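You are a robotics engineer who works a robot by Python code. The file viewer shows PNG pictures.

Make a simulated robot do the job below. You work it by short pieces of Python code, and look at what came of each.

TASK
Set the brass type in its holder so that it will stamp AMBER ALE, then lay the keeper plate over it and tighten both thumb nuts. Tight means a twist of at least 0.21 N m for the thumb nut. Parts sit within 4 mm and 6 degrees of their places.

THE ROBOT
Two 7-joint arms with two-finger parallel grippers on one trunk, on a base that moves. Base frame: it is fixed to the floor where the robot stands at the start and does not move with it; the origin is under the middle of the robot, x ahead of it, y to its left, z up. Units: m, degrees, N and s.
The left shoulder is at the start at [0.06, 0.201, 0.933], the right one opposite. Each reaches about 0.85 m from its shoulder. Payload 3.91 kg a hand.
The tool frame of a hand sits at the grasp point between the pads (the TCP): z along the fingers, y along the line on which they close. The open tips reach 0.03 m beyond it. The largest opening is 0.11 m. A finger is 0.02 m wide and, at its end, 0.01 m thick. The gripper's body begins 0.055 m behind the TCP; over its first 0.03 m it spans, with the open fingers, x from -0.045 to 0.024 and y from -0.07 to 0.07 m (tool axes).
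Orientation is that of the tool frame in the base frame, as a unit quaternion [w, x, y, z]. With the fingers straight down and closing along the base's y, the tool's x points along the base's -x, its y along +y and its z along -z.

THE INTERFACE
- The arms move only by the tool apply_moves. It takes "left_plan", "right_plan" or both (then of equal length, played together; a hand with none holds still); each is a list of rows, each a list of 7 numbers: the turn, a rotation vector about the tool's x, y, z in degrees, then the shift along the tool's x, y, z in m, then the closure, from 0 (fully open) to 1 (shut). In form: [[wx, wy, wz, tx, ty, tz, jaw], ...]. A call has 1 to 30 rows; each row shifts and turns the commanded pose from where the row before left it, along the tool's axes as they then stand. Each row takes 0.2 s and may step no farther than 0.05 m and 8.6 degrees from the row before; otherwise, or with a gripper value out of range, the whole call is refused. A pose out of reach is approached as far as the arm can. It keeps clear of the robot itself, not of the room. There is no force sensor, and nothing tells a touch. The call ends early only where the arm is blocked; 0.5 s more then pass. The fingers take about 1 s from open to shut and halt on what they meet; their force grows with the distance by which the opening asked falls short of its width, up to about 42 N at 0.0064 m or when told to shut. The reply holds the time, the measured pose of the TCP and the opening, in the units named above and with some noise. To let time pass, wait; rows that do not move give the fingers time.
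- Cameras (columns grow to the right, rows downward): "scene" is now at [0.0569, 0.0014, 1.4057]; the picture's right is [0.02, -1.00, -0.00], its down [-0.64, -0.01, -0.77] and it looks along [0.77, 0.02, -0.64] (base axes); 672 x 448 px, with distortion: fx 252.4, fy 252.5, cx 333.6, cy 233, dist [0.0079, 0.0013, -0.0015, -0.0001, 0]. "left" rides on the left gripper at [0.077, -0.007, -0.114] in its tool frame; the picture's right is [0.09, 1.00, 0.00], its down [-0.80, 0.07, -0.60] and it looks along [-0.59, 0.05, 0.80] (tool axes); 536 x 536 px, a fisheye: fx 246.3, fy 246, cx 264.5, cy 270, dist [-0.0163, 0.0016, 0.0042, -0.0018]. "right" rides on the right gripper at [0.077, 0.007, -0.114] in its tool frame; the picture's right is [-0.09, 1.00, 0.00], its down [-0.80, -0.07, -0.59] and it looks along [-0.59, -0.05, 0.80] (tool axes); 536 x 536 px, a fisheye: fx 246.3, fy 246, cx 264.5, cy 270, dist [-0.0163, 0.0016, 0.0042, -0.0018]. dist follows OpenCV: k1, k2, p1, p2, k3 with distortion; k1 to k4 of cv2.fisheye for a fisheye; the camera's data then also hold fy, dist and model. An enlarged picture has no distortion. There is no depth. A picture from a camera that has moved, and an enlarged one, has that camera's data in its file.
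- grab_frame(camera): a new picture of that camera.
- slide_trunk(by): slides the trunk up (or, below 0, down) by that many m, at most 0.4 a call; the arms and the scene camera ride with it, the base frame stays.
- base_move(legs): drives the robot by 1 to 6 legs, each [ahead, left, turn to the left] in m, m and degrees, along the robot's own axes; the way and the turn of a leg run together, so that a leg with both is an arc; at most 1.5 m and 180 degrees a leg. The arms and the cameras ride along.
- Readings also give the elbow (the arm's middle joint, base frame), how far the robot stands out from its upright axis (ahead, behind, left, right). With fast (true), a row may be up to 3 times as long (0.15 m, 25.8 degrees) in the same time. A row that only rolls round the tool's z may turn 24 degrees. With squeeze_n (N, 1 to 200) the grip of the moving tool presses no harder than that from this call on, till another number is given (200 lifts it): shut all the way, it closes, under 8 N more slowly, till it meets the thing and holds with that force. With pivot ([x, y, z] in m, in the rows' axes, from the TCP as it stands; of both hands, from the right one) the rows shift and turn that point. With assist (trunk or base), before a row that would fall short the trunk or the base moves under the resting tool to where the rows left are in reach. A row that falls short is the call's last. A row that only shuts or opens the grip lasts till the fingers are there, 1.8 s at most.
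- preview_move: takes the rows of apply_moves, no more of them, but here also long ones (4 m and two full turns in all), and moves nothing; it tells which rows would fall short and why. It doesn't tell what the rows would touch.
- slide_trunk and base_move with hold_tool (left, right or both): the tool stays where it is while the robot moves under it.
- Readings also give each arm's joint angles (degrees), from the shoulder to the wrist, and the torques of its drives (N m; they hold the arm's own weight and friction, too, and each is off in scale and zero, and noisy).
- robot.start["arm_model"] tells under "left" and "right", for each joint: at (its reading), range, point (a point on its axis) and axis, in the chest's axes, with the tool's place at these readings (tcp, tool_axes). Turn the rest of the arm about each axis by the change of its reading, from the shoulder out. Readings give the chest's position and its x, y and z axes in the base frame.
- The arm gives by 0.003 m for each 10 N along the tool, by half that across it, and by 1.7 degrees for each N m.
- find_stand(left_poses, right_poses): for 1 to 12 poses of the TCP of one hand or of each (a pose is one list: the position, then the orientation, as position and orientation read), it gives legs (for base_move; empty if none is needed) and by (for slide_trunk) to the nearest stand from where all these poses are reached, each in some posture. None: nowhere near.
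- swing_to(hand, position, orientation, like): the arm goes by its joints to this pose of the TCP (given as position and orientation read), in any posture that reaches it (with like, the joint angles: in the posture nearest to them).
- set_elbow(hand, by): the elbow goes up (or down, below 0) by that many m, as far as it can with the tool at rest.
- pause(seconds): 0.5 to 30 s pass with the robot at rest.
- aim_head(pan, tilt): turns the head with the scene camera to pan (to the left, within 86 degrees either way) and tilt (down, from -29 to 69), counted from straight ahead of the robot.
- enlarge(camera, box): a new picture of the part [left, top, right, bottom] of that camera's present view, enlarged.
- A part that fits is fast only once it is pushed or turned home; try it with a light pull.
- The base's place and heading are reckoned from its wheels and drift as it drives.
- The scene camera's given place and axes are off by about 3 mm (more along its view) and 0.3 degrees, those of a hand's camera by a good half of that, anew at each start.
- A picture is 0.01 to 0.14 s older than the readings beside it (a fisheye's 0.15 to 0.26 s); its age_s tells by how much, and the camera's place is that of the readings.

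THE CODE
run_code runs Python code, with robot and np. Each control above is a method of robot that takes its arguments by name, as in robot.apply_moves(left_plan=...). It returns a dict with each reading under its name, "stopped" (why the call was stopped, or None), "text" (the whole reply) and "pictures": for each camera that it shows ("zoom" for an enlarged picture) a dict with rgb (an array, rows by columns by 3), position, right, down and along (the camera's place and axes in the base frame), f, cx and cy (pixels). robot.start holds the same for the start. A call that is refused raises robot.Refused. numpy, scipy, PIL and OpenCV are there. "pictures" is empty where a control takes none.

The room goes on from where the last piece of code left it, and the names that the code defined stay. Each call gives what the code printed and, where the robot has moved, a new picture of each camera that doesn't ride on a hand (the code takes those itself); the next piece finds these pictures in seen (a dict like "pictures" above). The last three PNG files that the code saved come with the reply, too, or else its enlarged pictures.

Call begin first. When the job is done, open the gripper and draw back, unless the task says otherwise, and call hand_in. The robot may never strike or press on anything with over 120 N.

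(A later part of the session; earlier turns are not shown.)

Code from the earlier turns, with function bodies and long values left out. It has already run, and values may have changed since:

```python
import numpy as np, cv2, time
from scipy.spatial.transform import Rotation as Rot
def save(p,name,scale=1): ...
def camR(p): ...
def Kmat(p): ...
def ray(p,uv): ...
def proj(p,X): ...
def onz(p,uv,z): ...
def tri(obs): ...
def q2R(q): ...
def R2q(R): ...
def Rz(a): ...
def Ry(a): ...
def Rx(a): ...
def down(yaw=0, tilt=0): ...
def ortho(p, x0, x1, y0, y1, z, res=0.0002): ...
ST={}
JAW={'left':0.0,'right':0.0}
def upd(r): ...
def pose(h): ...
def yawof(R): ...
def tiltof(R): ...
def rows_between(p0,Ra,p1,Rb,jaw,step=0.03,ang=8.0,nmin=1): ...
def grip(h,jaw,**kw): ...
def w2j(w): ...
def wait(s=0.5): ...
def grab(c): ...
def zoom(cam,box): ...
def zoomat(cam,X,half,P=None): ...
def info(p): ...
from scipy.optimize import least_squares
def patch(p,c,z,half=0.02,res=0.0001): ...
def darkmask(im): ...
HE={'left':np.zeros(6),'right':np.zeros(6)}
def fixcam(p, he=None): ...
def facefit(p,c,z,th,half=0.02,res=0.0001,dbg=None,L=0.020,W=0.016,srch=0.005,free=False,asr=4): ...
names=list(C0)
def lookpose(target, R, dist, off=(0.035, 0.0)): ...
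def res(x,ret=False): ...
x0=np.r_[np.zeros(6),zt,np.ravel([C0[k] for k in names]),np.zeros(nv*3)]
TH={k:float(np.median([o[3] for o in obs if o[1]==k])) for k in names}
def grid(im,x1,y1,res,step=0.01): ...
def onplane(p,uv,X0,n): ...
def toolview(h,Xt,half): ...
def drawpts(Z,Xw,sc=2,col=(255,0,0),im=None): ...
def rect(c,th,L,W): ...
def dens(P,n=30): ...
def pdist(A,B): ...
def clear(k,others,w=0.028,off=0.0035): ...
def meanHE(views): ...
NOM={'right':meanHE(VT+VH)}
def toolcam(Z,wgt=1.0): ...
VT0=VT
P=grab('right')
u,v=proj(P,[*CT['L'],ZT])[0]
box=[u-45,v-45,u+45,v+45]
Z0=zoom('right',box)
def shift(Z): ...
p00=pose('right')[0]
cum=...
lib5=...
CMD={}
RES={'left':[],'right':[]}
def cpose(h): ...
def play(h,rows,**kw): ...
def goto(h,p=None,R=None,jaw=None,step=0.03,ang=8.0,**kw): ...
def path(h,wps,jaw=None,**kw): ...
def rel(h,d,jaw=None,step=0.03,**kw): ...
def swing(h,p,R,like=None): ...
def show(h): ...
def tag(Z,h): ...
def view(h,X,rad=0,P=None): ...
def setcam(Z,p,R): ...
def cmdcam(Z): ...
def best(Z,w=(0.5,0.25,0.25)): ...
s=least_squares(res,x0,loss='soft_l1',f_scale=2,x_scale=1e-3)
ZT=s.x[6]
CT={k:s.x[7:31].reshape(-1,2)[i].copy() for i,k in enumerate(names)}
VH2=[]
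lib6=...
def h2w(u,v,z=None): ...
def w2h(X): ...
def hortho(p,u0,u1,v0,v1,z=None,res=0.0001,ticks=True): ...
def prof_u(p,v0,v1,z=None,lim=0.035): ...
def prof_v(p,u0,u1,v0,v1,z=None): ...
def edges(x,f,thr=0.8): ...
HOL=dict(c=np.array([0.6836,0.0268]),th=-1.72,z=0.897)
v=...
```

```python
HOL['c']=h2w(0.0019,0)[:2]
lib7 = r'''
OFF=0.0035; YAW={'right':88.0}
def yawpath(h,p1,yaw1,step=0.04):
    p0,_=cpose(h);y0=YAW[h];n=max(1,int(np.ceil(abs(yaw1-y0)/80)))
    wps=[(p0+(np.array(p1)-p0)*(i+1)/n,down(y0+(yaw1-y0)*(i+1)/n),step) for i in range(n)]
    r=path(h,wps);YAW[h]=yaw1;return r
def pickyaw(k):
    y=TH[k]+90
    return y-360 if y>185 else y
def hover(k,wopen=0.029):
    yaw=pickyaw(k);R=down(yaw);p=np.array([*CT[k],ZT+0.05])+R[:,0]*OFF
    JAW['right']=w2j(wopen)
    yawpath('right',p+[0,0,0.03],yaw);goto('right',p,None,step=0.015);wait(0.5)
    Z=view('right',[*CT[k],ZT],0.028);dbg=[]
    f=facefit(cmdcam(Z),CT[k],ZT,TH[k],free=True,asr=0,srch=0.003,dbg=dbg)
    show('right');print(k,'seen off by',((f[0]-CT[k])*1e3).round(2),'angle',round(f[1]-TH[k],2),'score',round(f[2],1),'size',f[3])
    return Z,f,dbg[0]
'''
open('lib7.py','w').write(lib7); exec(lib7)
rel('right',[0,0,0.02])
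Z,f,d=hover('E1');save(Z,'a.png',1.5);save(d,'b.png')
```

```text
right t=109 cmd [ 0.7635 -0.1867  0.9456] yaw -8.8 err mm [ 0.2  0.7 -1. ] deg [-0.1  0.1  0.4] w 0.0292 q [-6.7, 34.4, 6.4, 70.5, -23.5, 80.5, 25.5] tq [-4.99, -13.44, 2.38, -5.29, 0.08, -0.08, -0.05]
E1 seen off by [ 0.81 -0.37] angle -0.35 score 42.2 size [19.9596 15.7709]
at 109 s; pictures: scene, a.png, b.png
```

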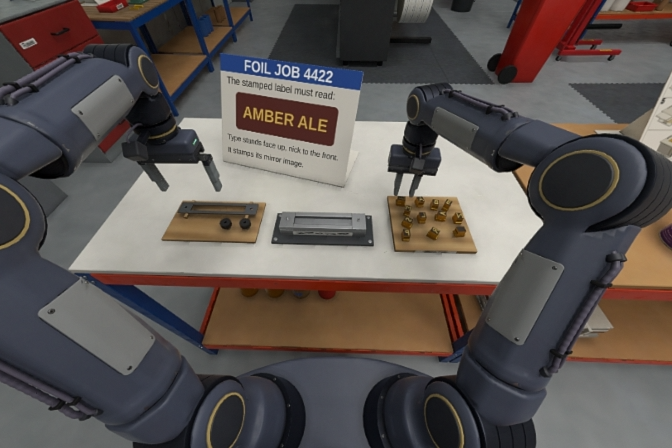

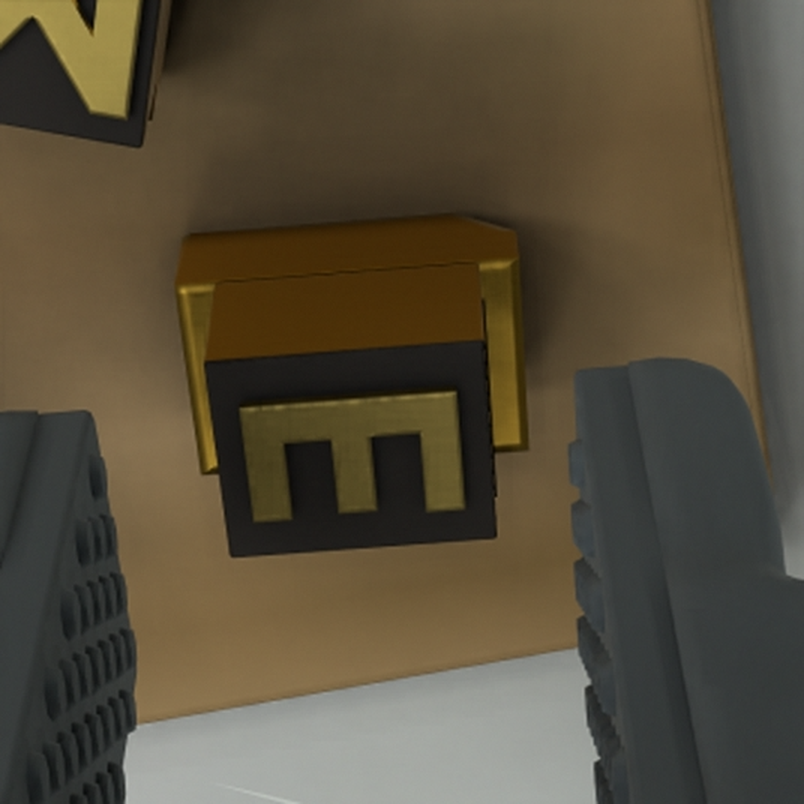

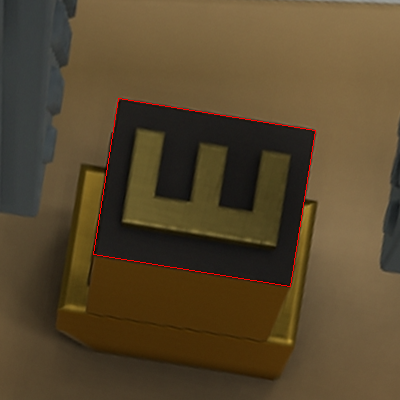

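```python
lib8 = r'''
GZ=0.020
def tview(h,Xt,half,P=None):
    P=grab(h) if P is None else P
    t,Rc=NOM[h];q=dict(P);q['position']=t;q['right'],q['down'],q['along']=Rc.T
    u,v=proj(q,Xt)[0]
    return tag(zoom(h,[u-half,v-half,u+half,v+half]),h)
def take(k,f):
    yaw=YAW['right']+np.clip(f[1]-TH[k],-2,2);R=down(yaw);YAW['right']=yaw
    p=np.array([*f[0],ZT+GZ])+R[:,0]*OFF
    path('right',[(p+[0,0,0.016],R,0.015),(p,None,0.006)]);wait(0.5);show('right')
    Z1=tview('right',[0,0,0.028],45)
    grip('right',1.0,squeeze_n=25);wait(0.5);show('right')
    Z2=tview('right',[0,0,0.028],45)
    path('right',[(p+[0,0,0.01],None,0.005),(p+[0,0,0.06],None,0.02)]);wait(0.5);show('right')
    Z3=tview('right',[0,0,0.028],45)
    return Z1,Z2,Z3
'''
open('lib8.py','w').write(lib8); exec(lib8)
Zs=take('E1',f);save(np.hstack([z['rgb'] for z in Zs]),'a.png')
```

```text
right t=110 cmd [ 0.7643 -0.187   0.9156] yaw -9.1 err mm [-0.7 -0.2  0.1] deg [0.1 0.2 0.2] w 0.0292 q [-5.9, 35.8, 5.8, 73.6, -23.8, 76.0, 26.4] tq [-5.16, -13.9, 2.36, -5.29, 0.08, -0.07, -0.02]
right t=112 cmd [ 0.7643 -0.187   0.9156] yaw -9.1 err mm [ 0.7 -0.8 -0.1] deg [0.2 0.2 0.2] w 0.0193 q [-5.8, 35.8, 5.9, 73.5, -23.7, 76.1, 26.2] tq [-4.35, -12.72, 1.67, -4.69, -0.16, 0.01, -0.02]
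right t=114 cmd [ 0.7643 -0.187   0.9756] yaw -9.1 err mm [ 1.   1.1 -0.2] deg [0.1 0.3 0.2] w 0.0193 q [-8.2, 34.0, 6.2, 65.7, -22.9, 85.9, 25.1] tq [-4.89, -13.19, 2.28, -5.38, 0.07, -0.13, 0.0]
at 114 s; pictures: scene, a.png
```

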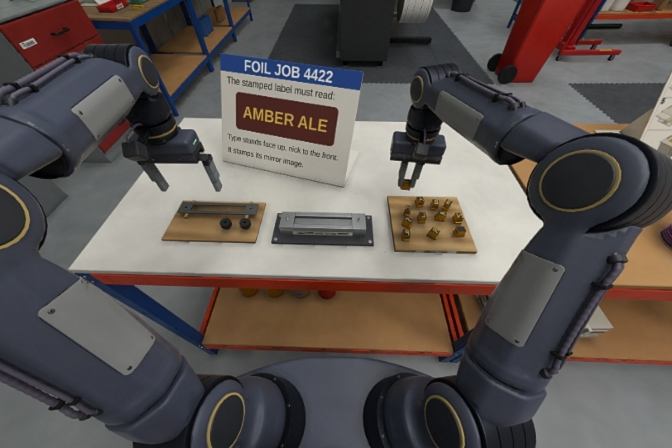

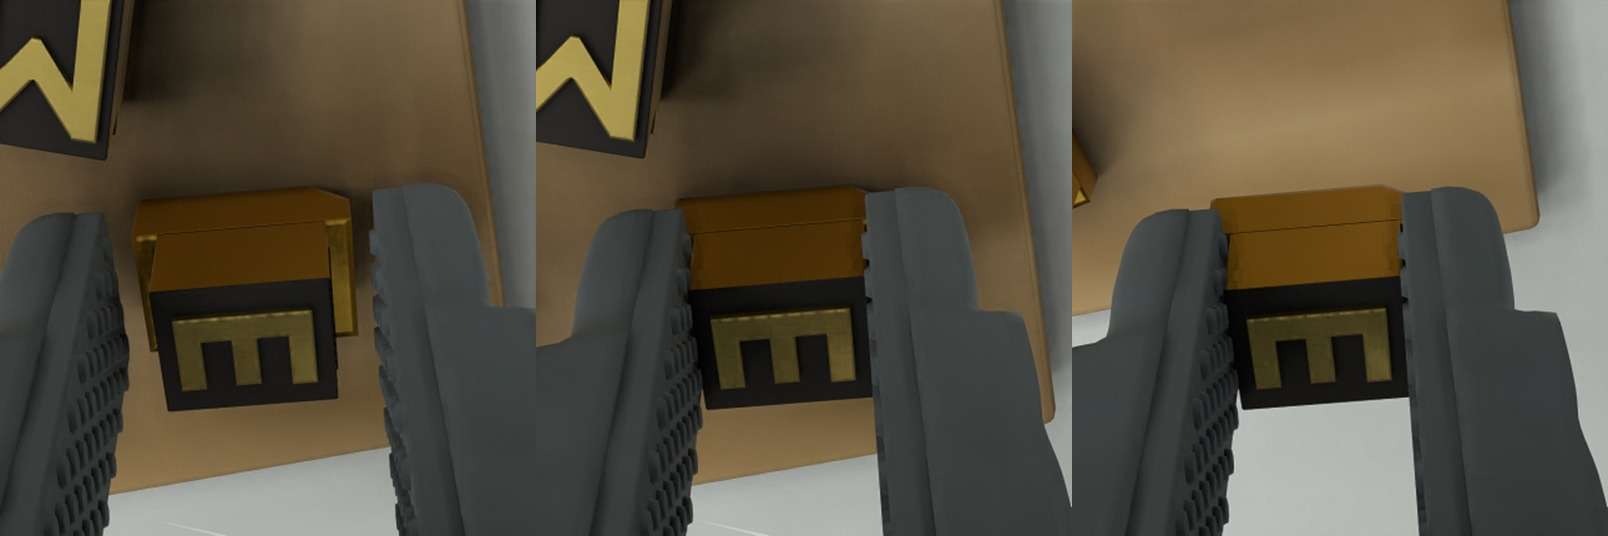

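```python
lib9 = r'''
def tcp_for(u,v,zb):
    # TCP for piece centre at (u,v) in the holder frame, its sole at height zb
    R=down(HOL['th']+90);return h2w(u,v,zb+0.024+GZ)+R[:,0]*OFF
def crossoff(Z,v0,v1):
    c=cmdcam(Z);x,f=prof_u(c,v0,v1)
    from scipy.ndimage import gaussian_filter1d
    g=gaussian_filter1d(f,4,order=1)
    m=(x>0.022)&(x<0.030);a=x[m][np.argmax(g[m])]
    m=(x<-0.022)&(x>-0.030);b=x[m][np.argmin(g[m])]
    return (a+b)/2,a-b
def heldfit(Z):
    c=cmdcam(Z);p,R=Z['cmd'];ctr=p-R[:,0]*OFF;dbg=[]
    z=p[2]-GZ
    # edges of the face along tool x, in the tool frame
    xs=np.arange(-0.02,0.012,0.00005);ys=np.linspace(-0.007,0.007,29)
    X,Y=np.meshgrid(xs,ys);Pw=p+np.stack([X,Y,GZ+0*X],-1).reshape(-1,3)@R.T
    uv=proj(c,Pw).reshape(X.shape+(2,)).astype(np.float32)
    im=cv2.remap(c['rgb'],uv[...,0],uv[...,1],cv2.INTER_CUBIC).astype(np.float32)
    f=(im[...,0]-im[...,2]).mean(0)
    from scipy.ndimage import gaussian_filter1d
    g=gaussian_filter1d(f,3,order=1);m=(xs>0.0028)&(xs<0.008)
    return xs[m][np.argmax(g[m])]
'''
open('lib9.py','w').write(lib9); exec(lib9)
print('near face edge in tool x',heldfit(Zs[2]))
pp=tcp_for(-0.0005,0.058,HOL['z']+0.004)
yawpath('right',pp+[0,0,0.035],HOL['th']+90);goto('right',pp,None,step=0.012);wait(0.5);show('right')
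Z=tview('right',[0.012,0,0.04],60);save(Z,'a.png',2)
print([np.array(crossoff(Z,v-0.003,v+0.003))*1e3 for v in(0.01,0.02,0.03,0.04)],heldfit(Z))
S=zoomat('scene',h2w(0,0.05),37.5);save(S,'b.png',1.5)
```

```text
near face edge in tool x 0.005200000000000721
right t=120 cmd [0.6866 0.0812 0.945 ] yaw 88.3 err mm [ 1.2 -0.3 -0.3] deg [0.2 0.2 0.1] w 0.0193 q [-25.2, 49.1, 27.9, 67.2, -34.2, 84.9, -33.0] tq [-4.92, -14.73, 3.61, -5.06, 0.08, -0.1, -0.02]
[array([-0.975, 51.75 ]), array([-0.925, 51.75 ]), array([-0.875, 51.75 ]), array([-0.575, 52.35 ])] 0.00515000000000072
at 120 s; pictures: scene, a.png, b.png
```

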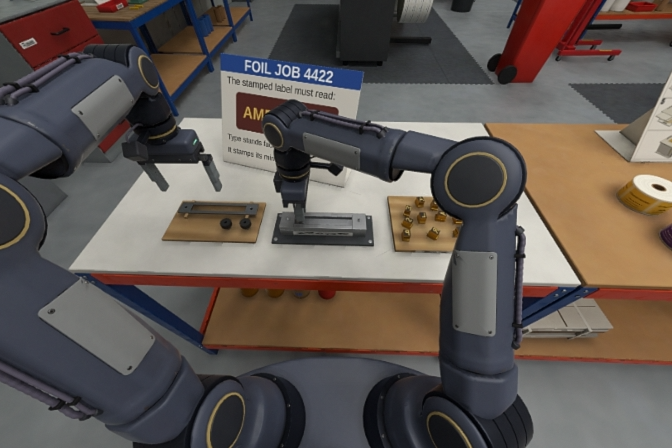

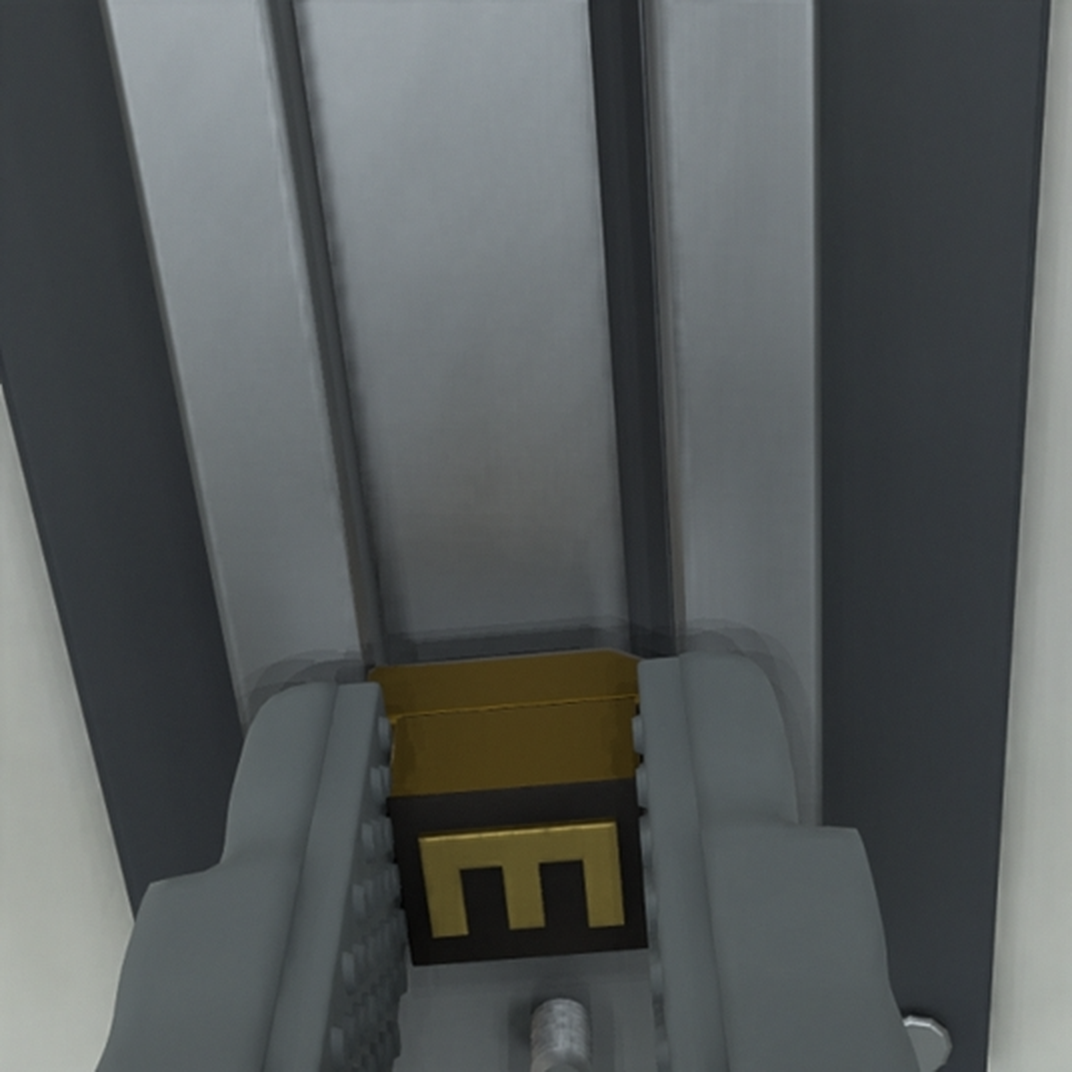

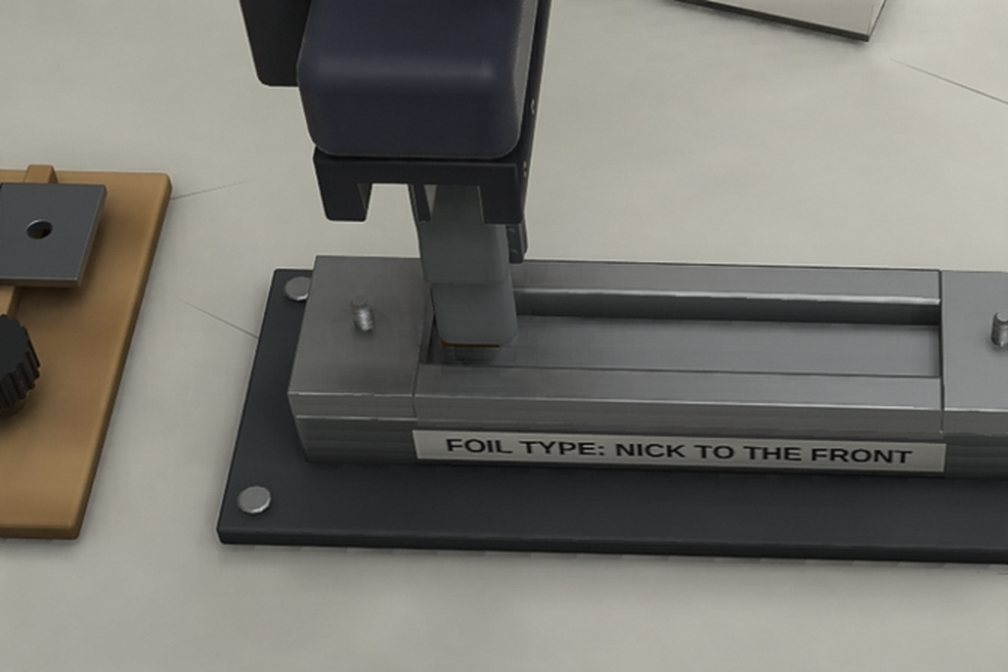

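```python
c=cmdcam(Z);zb=Z['cmd'][0][2]-0.044
print('sole back corner',w2h(onz(c,(369/2,670/2),zb))*1e3,'chamfer corner',w2h(onz(c,(607/2,648/2),zb))*1e3)
print([(float(a),b) for a,b in edges(*prof_u(c,0.02,0.03),0.5)])
ims=[]
for dz,u in[(-0.002,-0.0014),(-0.007,-0.001),(-0.009,-0.001)]:
    goto('right',tcp_for(u,0.058,HOL['z']+dz),None,step=0.003);wait(0.5);show('right')
    Z=tview('right',[0.006,0,0.035],45);ims.append(Z['rgb'])
    print(np.array(crossoff(Z,0.028,0.036))*1e3,heldfit(Z)*1e3)
save(np.hstack(ims),'a.png')
```

```text
sole back corner [[12.6154 49.874 ]] chamfer corner [[-8.2533 49.626 ]]
[(25.55, 4.3), (24.95, 6.2), (24.5, -0.8), (14.4, 0.6), (13.9, -1.5), (13.3, -5.2), (12.5, 1.0), (11.7, -1.7), (11.3, 3.3), (10.5, 2.0), (-9.7, -1.1), (-10.25, -8.2), (-10.65, 0.8), (-12.45, -0.7), (-13.95, 3.2), (-14.4, 3.8), (-15.05, 2.0), (-15.4, -0.9), (-16.0, 1.6), (-26.3, 0.7), (-26.75, -6.4), (-27.25, -2.6)]
right t=121 cmd [0.6857 0.0813 0.939 ] yaw 88.3 err mm [1.7 0.  0.1] deg [0.2 0.2 0.1] w 0.0193 q [-25.0, 49.3, 27.8, 68.0, -34.3, 84.0, -32.8] tq [-5.03, -14.99, 3.6, -4.99, 0.05, -0.12, -0.02]
[-1.2 52.4] 5.15000000000072
right t=122 cmd [0.6861 0.0812 0.934 ] yaw 88.3 err mm [ 0.2  0.6 -0.4] deg [0.2 0.2 0.1] w 0.0193 q [-24.2, 49.6, 28.7, 68.7, -35.1, 83.5, -32.2] tq [-5.03, -14.97, 3.52, -4.86, 0.07, -0.11, -0.03]
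[-0.875 52.05 ] 5.15000000000072
right t=123 cmd [0.6861 0.0812 0.932 ] yaw 88.3 err mm [0.1 0.6 1.6] deg [0.2 0.1 0.1] w 0.0193 q [-24.2, 49.6, 28.7, 68.8, -35.2, 83.4, -32.2] tq [-4.25, -13.06, 2.9, -4.06, 0.05, -0.07, -0.04]
[-0.75 51.8 ] 5.15000000000072
at 123 s; pictures: scene, a.png
```

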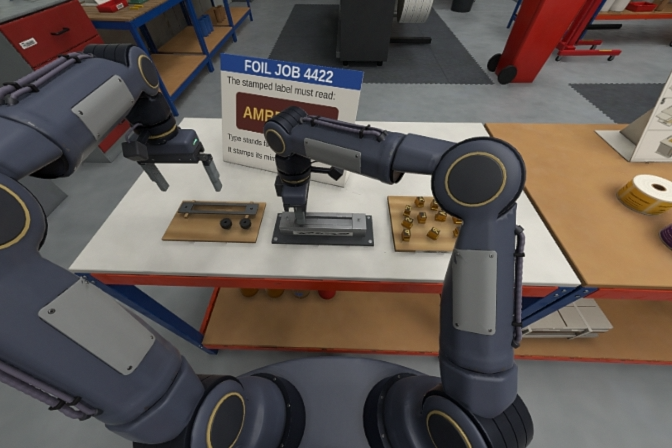

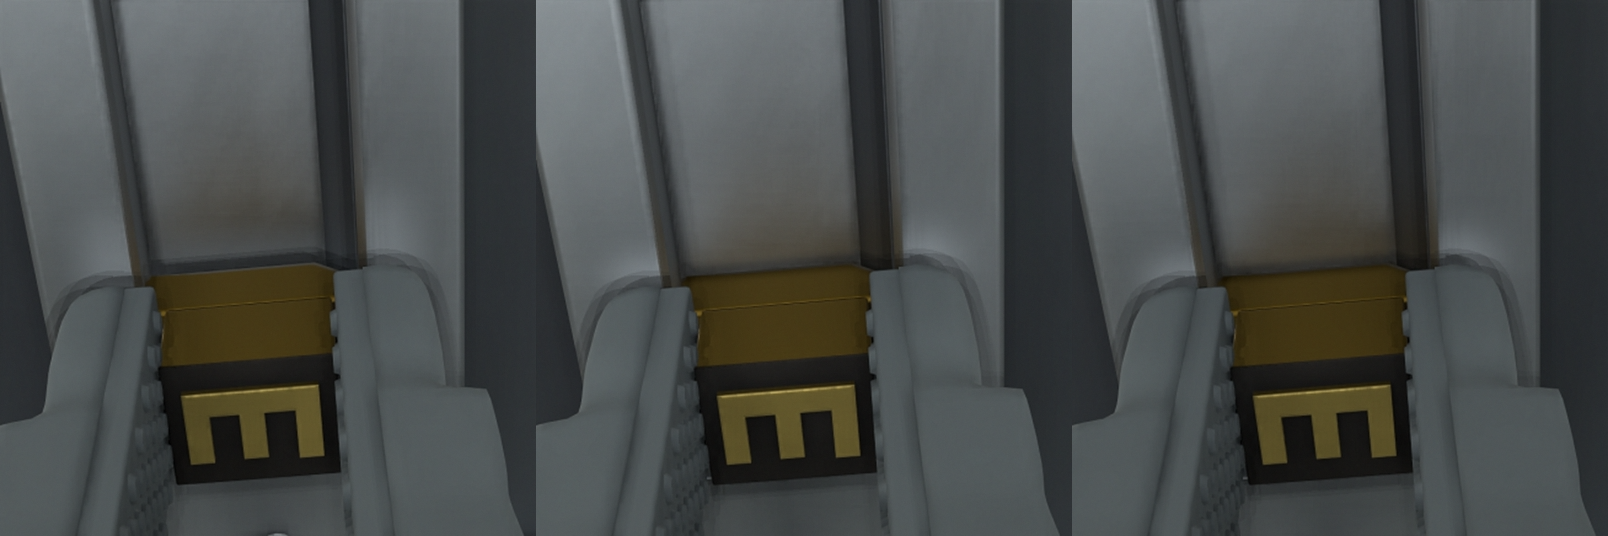

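```python
def tq(h,n=3):
    a=[]
    for i in range(n): wait(0.5);a.append(ST[h+'_joint torques'])
    return np.mean(a,0).round(2)
ims=[]
for v in [0.062,0.0645,0.066,0.0675]:
    goto('right',tcp_for(-0.001,v,HOL['z']-0.007),None,step=0.002);print(v,tq('right',2),((pose('right')[0]-cpose('right')[0])*1e3).round(1))
    Z=tview('right',[0.0,0,0.03],50);ims.append(Z['rgb'])
    print(np.array(crossoff(Z,0.032,0.040))*1e3,heldfit(Z)*1e3)
    Zw=view('right',h2w(0,0.118),0.02)
    c=cmdcam(Zw);print([(float(a),b) for a,b in edges(*prof_v(c,-0.008,-0.004,0.1,0.115),1.5)])
save(np.hstack(ims[1:]),'a.png');save(Zw,'b.png')
S=zoomat('scene',h2w(0,0.05),37.5);save(S,'c.png',1.5)
```

```text
0.062 [ -4.81 -15.16   3.67  -4.86   0.07  -0.12  -0.01] [-0.3  0.3  0.3]
[-0.5 52.4] 5.15000000000072
[(109.85, -12.1)]
0.0645 [ -4.99 -15.03   3.67  -4.86   0.06  -0.1   -0.02] [-0.2 -0.4 -0.5]
[-0.375 52.45 ] 5.15000000000072
[(109.9, -12.6), (109.55, 1.7)]
0.066 [ -5.85 -14.73   4.36  -5.04   0.36  -0.7   -0.04] [ 0.5 -1.1 -0.4]
[-0.625 51.85 ] 5.15000000000072
[(110.5, -12.3)]
0.0675 [ -6.49 -14.67   5.01  -5.34   0.53  -1.12  -0.06] [ 0.6 -2.5 -0.4]
[-0.625 51.75 ] 5.15000000000072
[(112.0, -13.7)]
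at 130 s; pictures: scene, a.png, b.png, c.png
```

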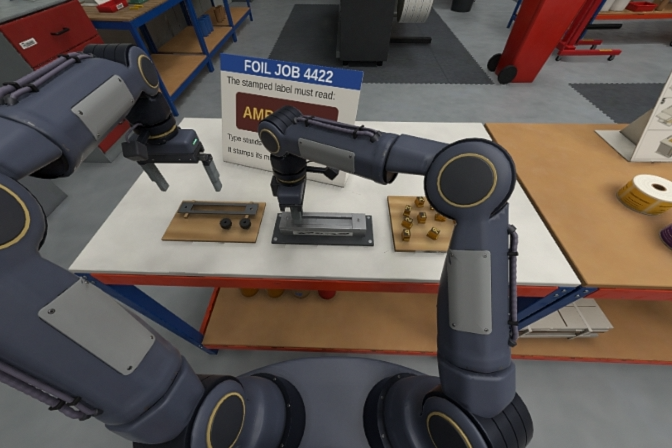

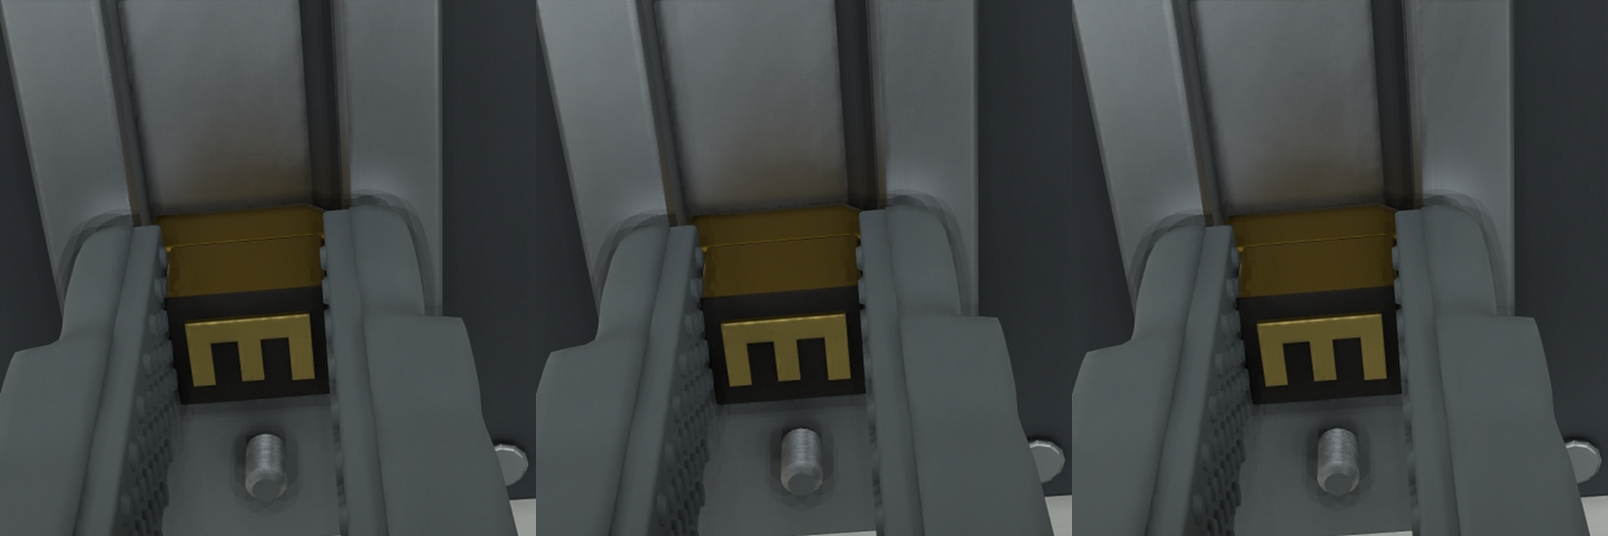

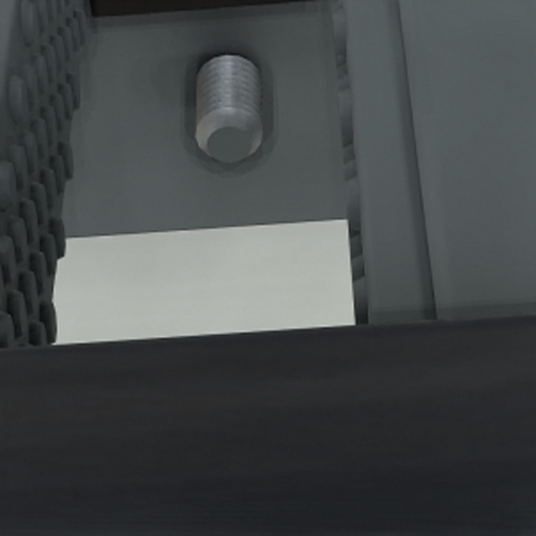

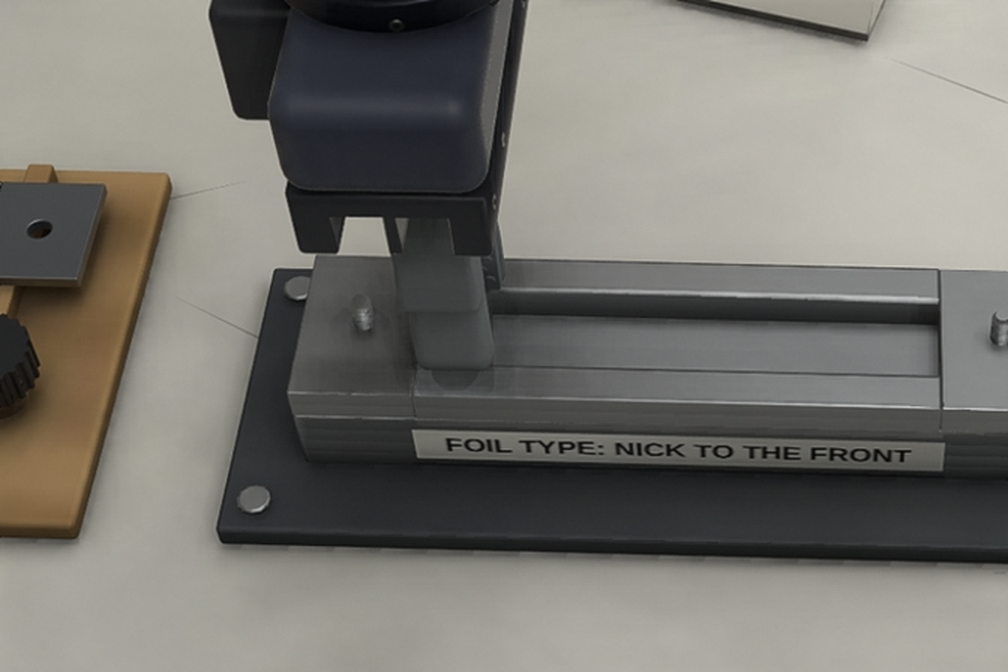

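```python
goto('right',tcp_for(-0.001,0.0652,HOL['z']-0.0083),None,step=0.002);print(tq('right',2))
grip('right',w2j(0.029));wait(0.5);show('right')
path('right',[(cpose('right')[0]+[0,0,0.015],None,0.005),(cpose('right')[0]+[0,0,0.03],None,0.015)]);wait(0.5)
Z=view('right',h2w(0,0.062),0.03);save(Z,'a.png',2)
dbg=[];f=facefit(cmdcam(Z),h2w(0,0.0655)[:2],0.9125,HOL['th'],free=True,asr=0,srch=0.003,dbg=dbg);print(w2h(f[0])*1e3,f[1:])
goto('right',h2w(0,-0.02,1.0),None);
S=zoomat('scene',h2w(0,0.05),37.5);save(S,'c.png',1.5)
```

```text
[ -4.82 -14.07   3.38  -4.38   0.17  -0.16  -0.04]
right t=132 cmd [0.6864 0.0884 0.9327] yaw 88.3 err mm [0.2 0.6 0.2] deg [0.  0.2 0.1] w 0.0291 q [-25.1, 50.6, 28.5, 67.5, -35.2, 83.9, -31.9] tq [-4.82, -14.8, 3.46, -4.9, 0.06, -0.12, -0.01]
[-0.9182 65.9069] (np.float64(-1.677899957373481), np.float64(17.296173095703125), array([20.3137, 16.1522]))
at 135 s; pictures: scene, a.png, c.png
```

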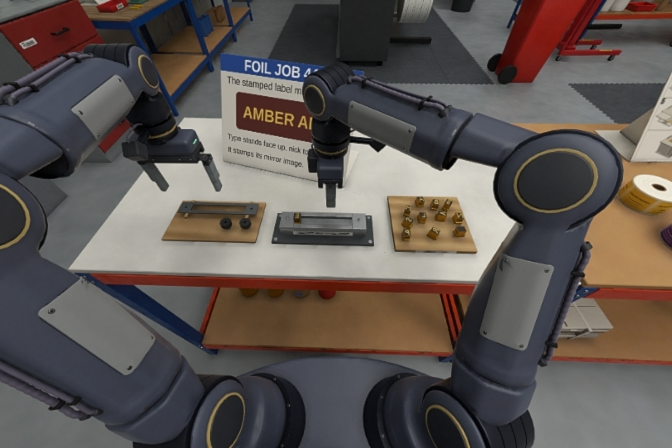

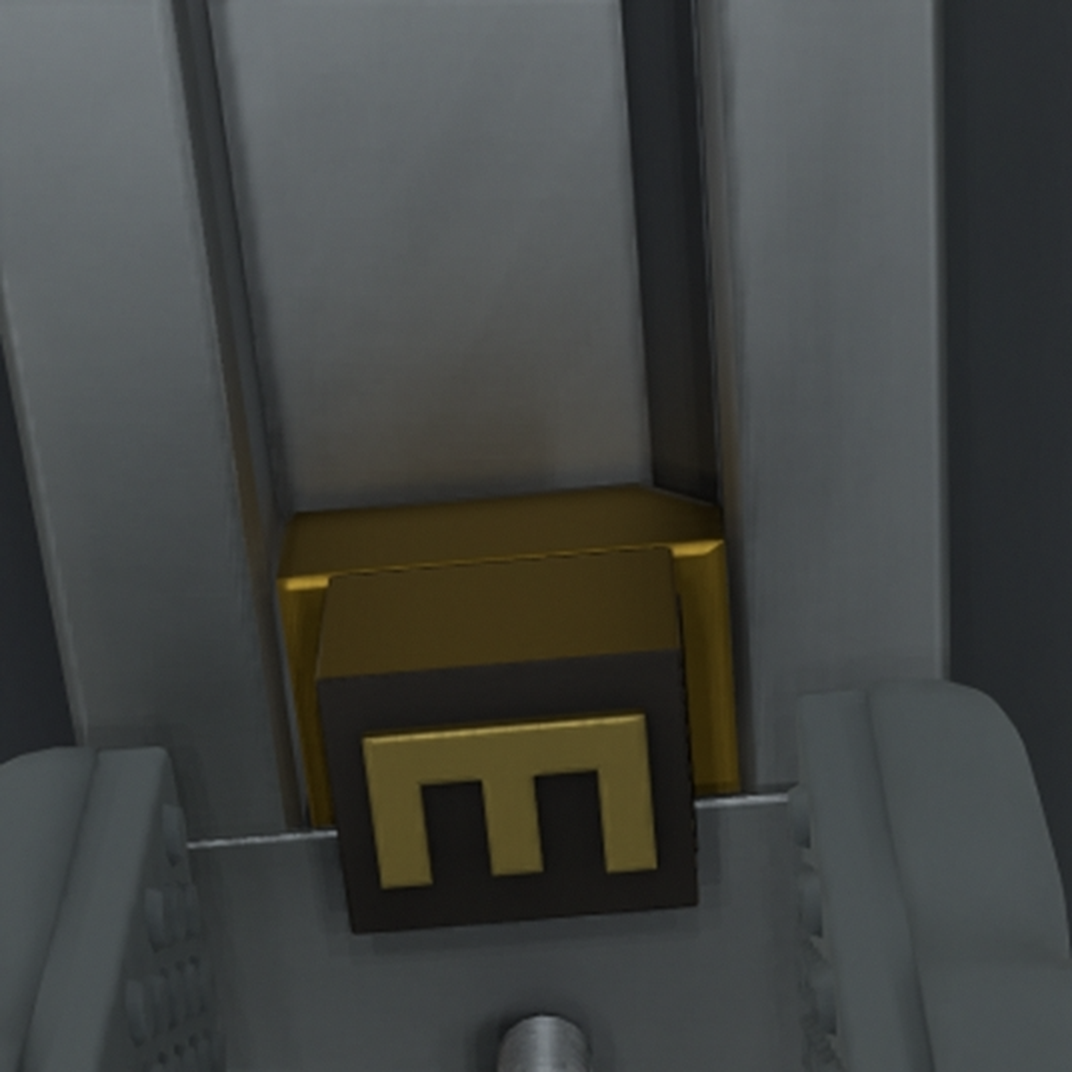

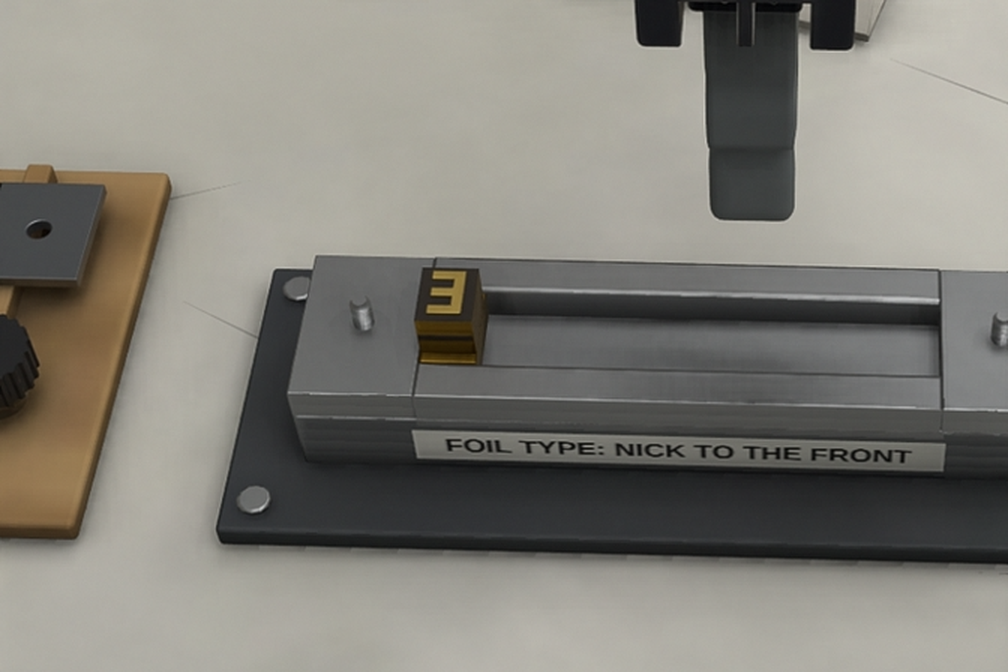

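```python
lib10 = r'''
def tq(h,n=2):
    a=[]
    for i in range(n): wait(0.5);a.append(ST[h+'_joint torques'])
    return np.mean(a,0).round(2)
def pick(k):
    Z,f,d=hover(k)
    assert np.linalg.norm(f[0]-CT[k])<0.003 and f[2]>10,'piece not where expected'
    Zs=take(k,f)
    w=ST['right_gripper_width'];e=heldfit(Zs[2]);print('held',w,round(e*1e3,2))
    assert 0.0185<w<0.0202 and 0.0035<e<0.0068,'odd grip'
    return Zs[2],e
def above(i,back=0.005):
    v=0.0652-0.016*i-back
    pp=tcp_for(-0.001,v,HOL['z']+0.005)
    yawpath('right',pp+[0,0,0.035],HOL['th']+90);goto('right',pp,None,step=0.01);t0=tq('right')
    Z=tview('right',[0.012,0,0.04],60)
    o=np.array([crossoff(Z,v-d-0.003,v-d+0.003) for d in(0.028,0.034,0.040)]);print('cross',(o*1e3).round(2).tolist())
    return v,float(np.median(o[:,0])),t0,Z
def place(i,e):
    dv=e-0.00515
    v,uo,t0,Z0=above(i)
    assert abs(uo)<0.003
    for dz,du in[(-0.001,-0.0005),(-0.0065,-0.0001)]:
        goto('right',tcp_for(uo+du,v,HOL['z']+dz),None,step=0.003);t=tq('right');print(dz,(t-t0).round(2))
        assert t[1]-t0[1]<1.3 or t[3]-t0[3]<0.6,'early contact'
    t0=t;vi=0.0652-0.016*i+dv;vc=None
    for vv in[vi-0.001,vi+0.0005,vi+0.0018,vi+0.003]:
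        goto('right',tcp_for(uo-0.0001,vv,HOL['z']-0.0068),None,step=0.002);t=tq('right');d=np.hypot(t[4]-t0[4],t[5]-t0[5]);print('v',round(vv*1e3,1),(t-t0).round(2))
        if d>0.22: vc=vv-d/0.45*0.001;break
    assert vc is not None,'no contact'
    print('contact at',round(vc*1e3,2),'expected',round(vi*1e3,2))
    goto('right',tcp_for(uo-0.0001,vc+0.0002,HOL['z']-0.0084),None,step=0.002);print('down',(tq('right')-t0).round(2))
    grip('right',w2j(0.029));wait(0.5)
    p=cpose('right')[0];path('right',[(p+[0,0,0.015],None,0.005),(p+[0,0,0.035],None,0.015)]);wait(0.5)
    Z=view('right',h2w(0,vi+0.006),0.034)
    goto('right',p+[0,0,0.06]);show('right')
    return Z0,Z
'''
open('lib10.py','w').write(lib10); exec(lib10)
Zh,e=pick('L');Z0,Z=place(1,e)
save(np.hstack([Zh['rgb'],Z0['rgb'],Z['rgb']]),'a.png')
```

```text
right t=139 cmd [ 0.7048 -0.2355  0.9456] yaw 89.3 err mm [-0.2  0.2 -0.5] deg [-0.2  0.2  0. ] w 0.0291 q [12.6, 24.5, 26.1, 85.1, -30.9, 79.0, -70.0] tq [-4.16, -12.06, 3.28, -5.09, 0.04, -0.09, -0.02]
L seen off by [1.25 0.64] angle 0.12 score 38.2 size [20.1578 15.8236]
right t=141 cmd [ 0.706  -0.2349  0.9156] yaw 89.4 err mm [-0.4  0.7 -1.2] deg [-0.2  0.2 -0.1] w 0.0291 q [13.2, 26.3, 25.1, 88.0, -32.1, 74.5, -68.9] tq [-4.33, -12.37, 3.38, -4.87, 0.08, -0.1, -0.01]
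right t=142 cmd [ 0.706  -0.2349  0.9156] yaw 89.4 err mm [-0.   0.3 -0.8] deg [-0.2  0.  -0.1] w 0.019 q [13.3, 26.2, 25.2, 88.0, -32.1, 74.3, -69.0] tq [-3.6, -11.61, 2.57, -4.13, -0.1, 0.1, -0.02]
right t=144 cmd [ 0.706  -0.2349  0.9756] yaw 89.4 err mm [ 1.3 -0.1 -0.7] deg [-0.2  0.2 -0.1] w 0.019 q [11.0, 23.6, 26.2, 81.0, -30.0, 83.8, -70.9] tq [-4.11, -11.77, 3.32, -5.04, 0.02, -0.16, 0.01]
held 0.019 6.05
cross [[-0.35, 51.5], [-0.37, 51.45], [-0.4, 51.4]]
-0.001 [ 0.08 -0.09  0.1   0.01 -0.01 -0.02 -0.02]
-0.0065 [-0.32 -0.26  0.36  0.34  0.21  0.12 -0.03]
v 49.1 [ 0.22 -0.06 -0.18 -0.25 -0.1  -0.08  0.  ]
v 50.6 [ 0.23  0.14 -0.18 -0.15 -0.12 -0.15  0.01]
v 51.9 [-0.49  0.3   0.42 -0.31  0.08 -0.58  0.01]
contact at 50.6 expected 50.1
down [ 0.42  0.38 -0.33  0.11 -0.14 -0.12  0.01]
right t=163 cmd [0.6864 0.074  0.9926] yaw 88.3 err mm [ 0.4 -0.5  0.4] deg [-0.2  0.2  0.1] w 0.029 q [-25.9, 47.4, 30.1, 61.5, -34.3, 92.7, -34.5] tq [-5.05, -13.93, 2.97, -4.8, 0.1, -0.1, -0.03]
at 163 s; pictures: scene, a.png
```

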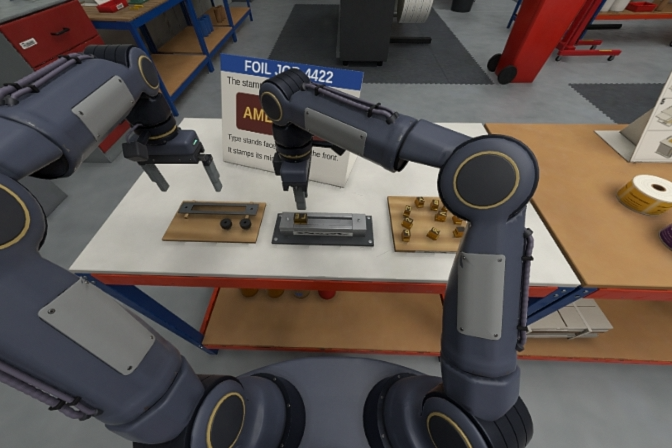

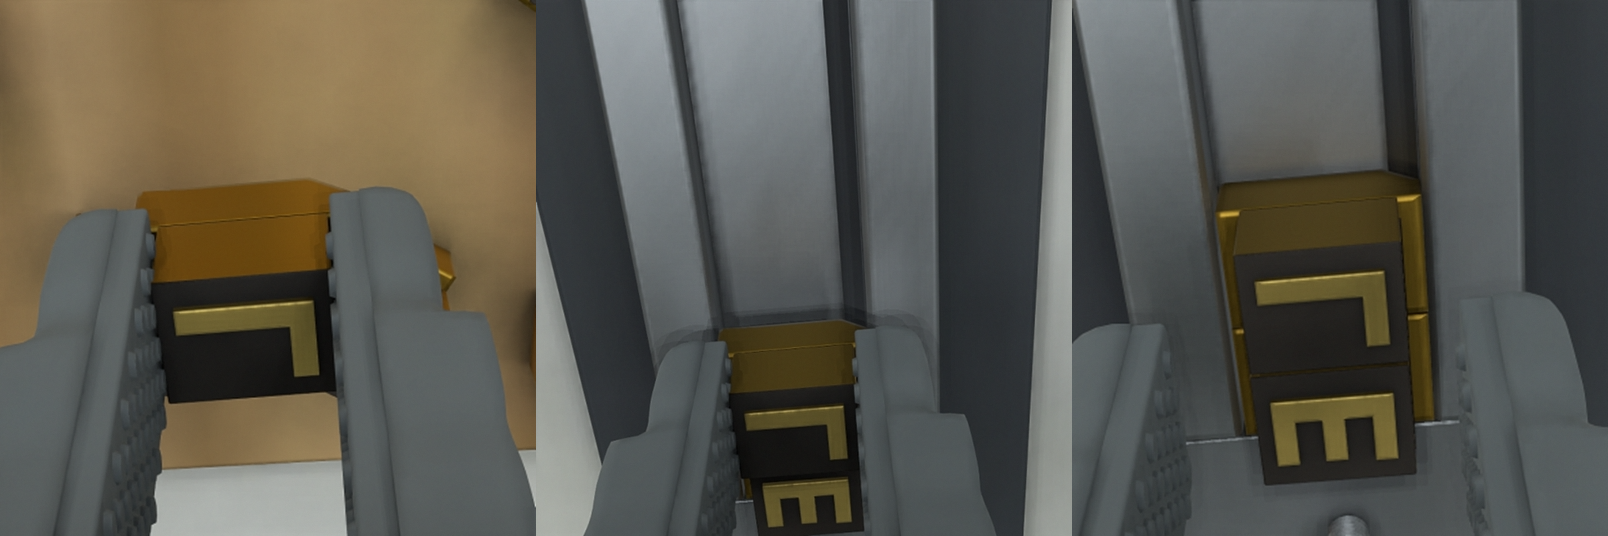

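```python
lib10=lib10.replace("(-0.001,-0.0005),(-0.0065,-0.0001)","(-0.001,-0.0007),(-0.0065,-0.0003)").replace("uo-0.0001","uo-0.0003");exec(lib10)
Zh,e=pick('A2');Z0,Z=place(2,e)
save(np.hstack([Zh['rgb'],Z0['rgb'],Z['rgb']]),'a.png')
Zh,e=pick('_');Z0,Z=place(3,e)
save(np.hstack([Zh['rgb'],Z0['rgb'],Z['rgb']]),'b.png')
```

```text
right t=167 cmd [ 0.7138 -0.2848  0.9456] yaw 166.9 err mm [ 0.1  1.1 -0.9] deg [ 0.1  0.1 -0. ] w 0.029 q [28.4, 27.9, 42.0, 81.3, -38.2, 83.4, -149.6] tq [-4.21, -12.99, 4.08, -4.67, 0.07, -0.13, -0.01]
A2 seen off by [ 0.85 -1.19] angle 0.25 score 37.5 size [19.8645 15.6576]
right t=169 cmd [ 0.7147 -0.286   0.9156] yaw 167.1 err mm [1.1 0.8 0.2] deg [0.  0.1 0.2] w 0.029 q [29.5, 29.5, 41.0, 84.4, -39.5, 79.0, -149.3] tq [-4.21, -13.19, 4.3, -4.55, 0.05, -0.12, -0.03]
right t=171 cmd [ 0.7147 -0.286   0.9156] yaw 167.1 err mm [1.5 0.7 0.5] deg [-0.1  0.2  0.2] w 0.0192 q [29.4, 29.6, 40.9, 84.2, -39.6, 79.2, -149.4] tq [-3.86, -12.34, 3.64, -3.81, 0.17, 0.09, -0.02]
right t=173 cmd [ 0.7147 -0.286   0.9756] yaw 167.1 err mm [-0.1 -0.7 -1. ] deg [0.  0.3 0.2] w 0.0192 q [26.9, 26.8, 42.1, 77.1, -37.1, 88.2, -151.7] tq [-4.14, -13.16, 4.08, -4.64, 0.05, -0.15, -0.01]
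held 0.0192 4.85
cross [[-0.85, 51.8], [-0.9, 51.8], [-0.95, 51.8]]
-0.001 [ 0.22 -0.03  0.02  0.1   0.   -0.05 -0.02]
-0.0065 [-0.18 -0.02  0.13  0.11  0.09  0.06  0.  ]
v 31.9 [ 0.04 -0.19  0.02  0.09 -0.03  0.02  0.  ]
v 33.4 [-0.54  1.37  0.32  0.13  0.2  -0.6   0.  ]
contact at 31.99 expected 32.9
down [ 0.49  2.15 -0.74  1.03  0.01 -0.08  0.  ]
right t=190 cmd [0.6852 0.0555 0.9926] yaw 88.3 err mm [-1.5 -1.4 -0.3] deg [ 0.1  0.2 -0.2] w 0.029 q [-23.8, 44.5, 29.8, 65.2, -33.3, 91.1, -35.2] tq [-4.63, -13.23, 3.18, -4.9, 0.03, -0.1, -0.03]
right t=195 cmd [ 0.6546 -0.3171  0.9456] yaw 4.6 err mm [-0.7  1.3  0.4] deg [0.1 0.  0.2] w 0.029 q [9.4, 13.1, 5.5, 92.6, -22.0, 73.9, -3.0] tq [-3.26, -9.56, 2.26, -5.36, 0.07, -0.07, -0.02]
_ seen off by [-0.21 -0.83] angle -0.33 score 42.0 size [19.8606 15.6727]
right t=196 cmd [ 0.6544 -0.3179  0.9156] yaw 4.3 err mm [ 0.4 -0.3 -0.3] deg [ 0.2  0.1 -0.1] w 0.029 q [10.3, 14.9, 4.6, 95.9, -22.6, 68.7, -2.1] tq [-3.33, -9.97, 2.39, -5.16, 0.08, -0.08, -0.02]
right t=198 cmd [ 0.6544 -0.3179  0.9156] yaw 4.3 err mm [ 0.7 -0.6 -0.6] deg [ 0.2 -0.1 -0.1] w 0.0191 q [10.4, 14.7, 4.6, 96.0, -22.5, 68.4, -2.2] tq [-3.39, -10.31, 2.4, -5.31, 0.06, -0.08, -0.02]
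right t=200 cmd [ 0.6544 -0.3179  0.9756] yaw 4.3 err mm [-0.2 -0.5 -0. ] deg [ 0.2 -0.1 -0.1] w 0.0191 q [8.2, 11.7, 5.7, 89.0, -21.4, 78.9, -3.1] tq [-3.17, -9.34, 2.32, -5.48, 0.08, -0.11, -0.03]
held 0.0191 4.65
cross [[-0.05, 51.7], [-0.07, 51.75], [-0.1, 51.7]]
-0.001 [ 0.02 -0.03  0.05  0.    0.02 -0.02 -0.01]
-0.0065 [0.01 0.06 0.03 0.08 0.   0.02 0.01]
v 15.7 [-0.07 -0.17  0.06  0.04  0.03  0.   -0.01]
v 17.2 [-0.17 -0.08  0.26  0.07  0.12 -0.1  -0.02]
v 18.5 [-1.13  0.25  1.01 -0.23  0.35 -0.84 -0.02]
contact at 16.48 expected 16.7
down [ 0.4   1.03 -0.5   0.8   0.03  0.05 -0.02]
right t=220 cmd [0.6855 0.0399 0.9926] yaw 88.3 err mm [-0.4  0.4  0.2] deg [0.  0.2 0.1] w 0.0294 q [-21.6, 43.1, 30.8, 67.0, -33.7, 90.8, -36.2] tq [-4.58, -13.77, 3.15, -5.02, 0.11, -0.01, -0.05]
at 220 s; pictures: scene, a.png, b.png
```

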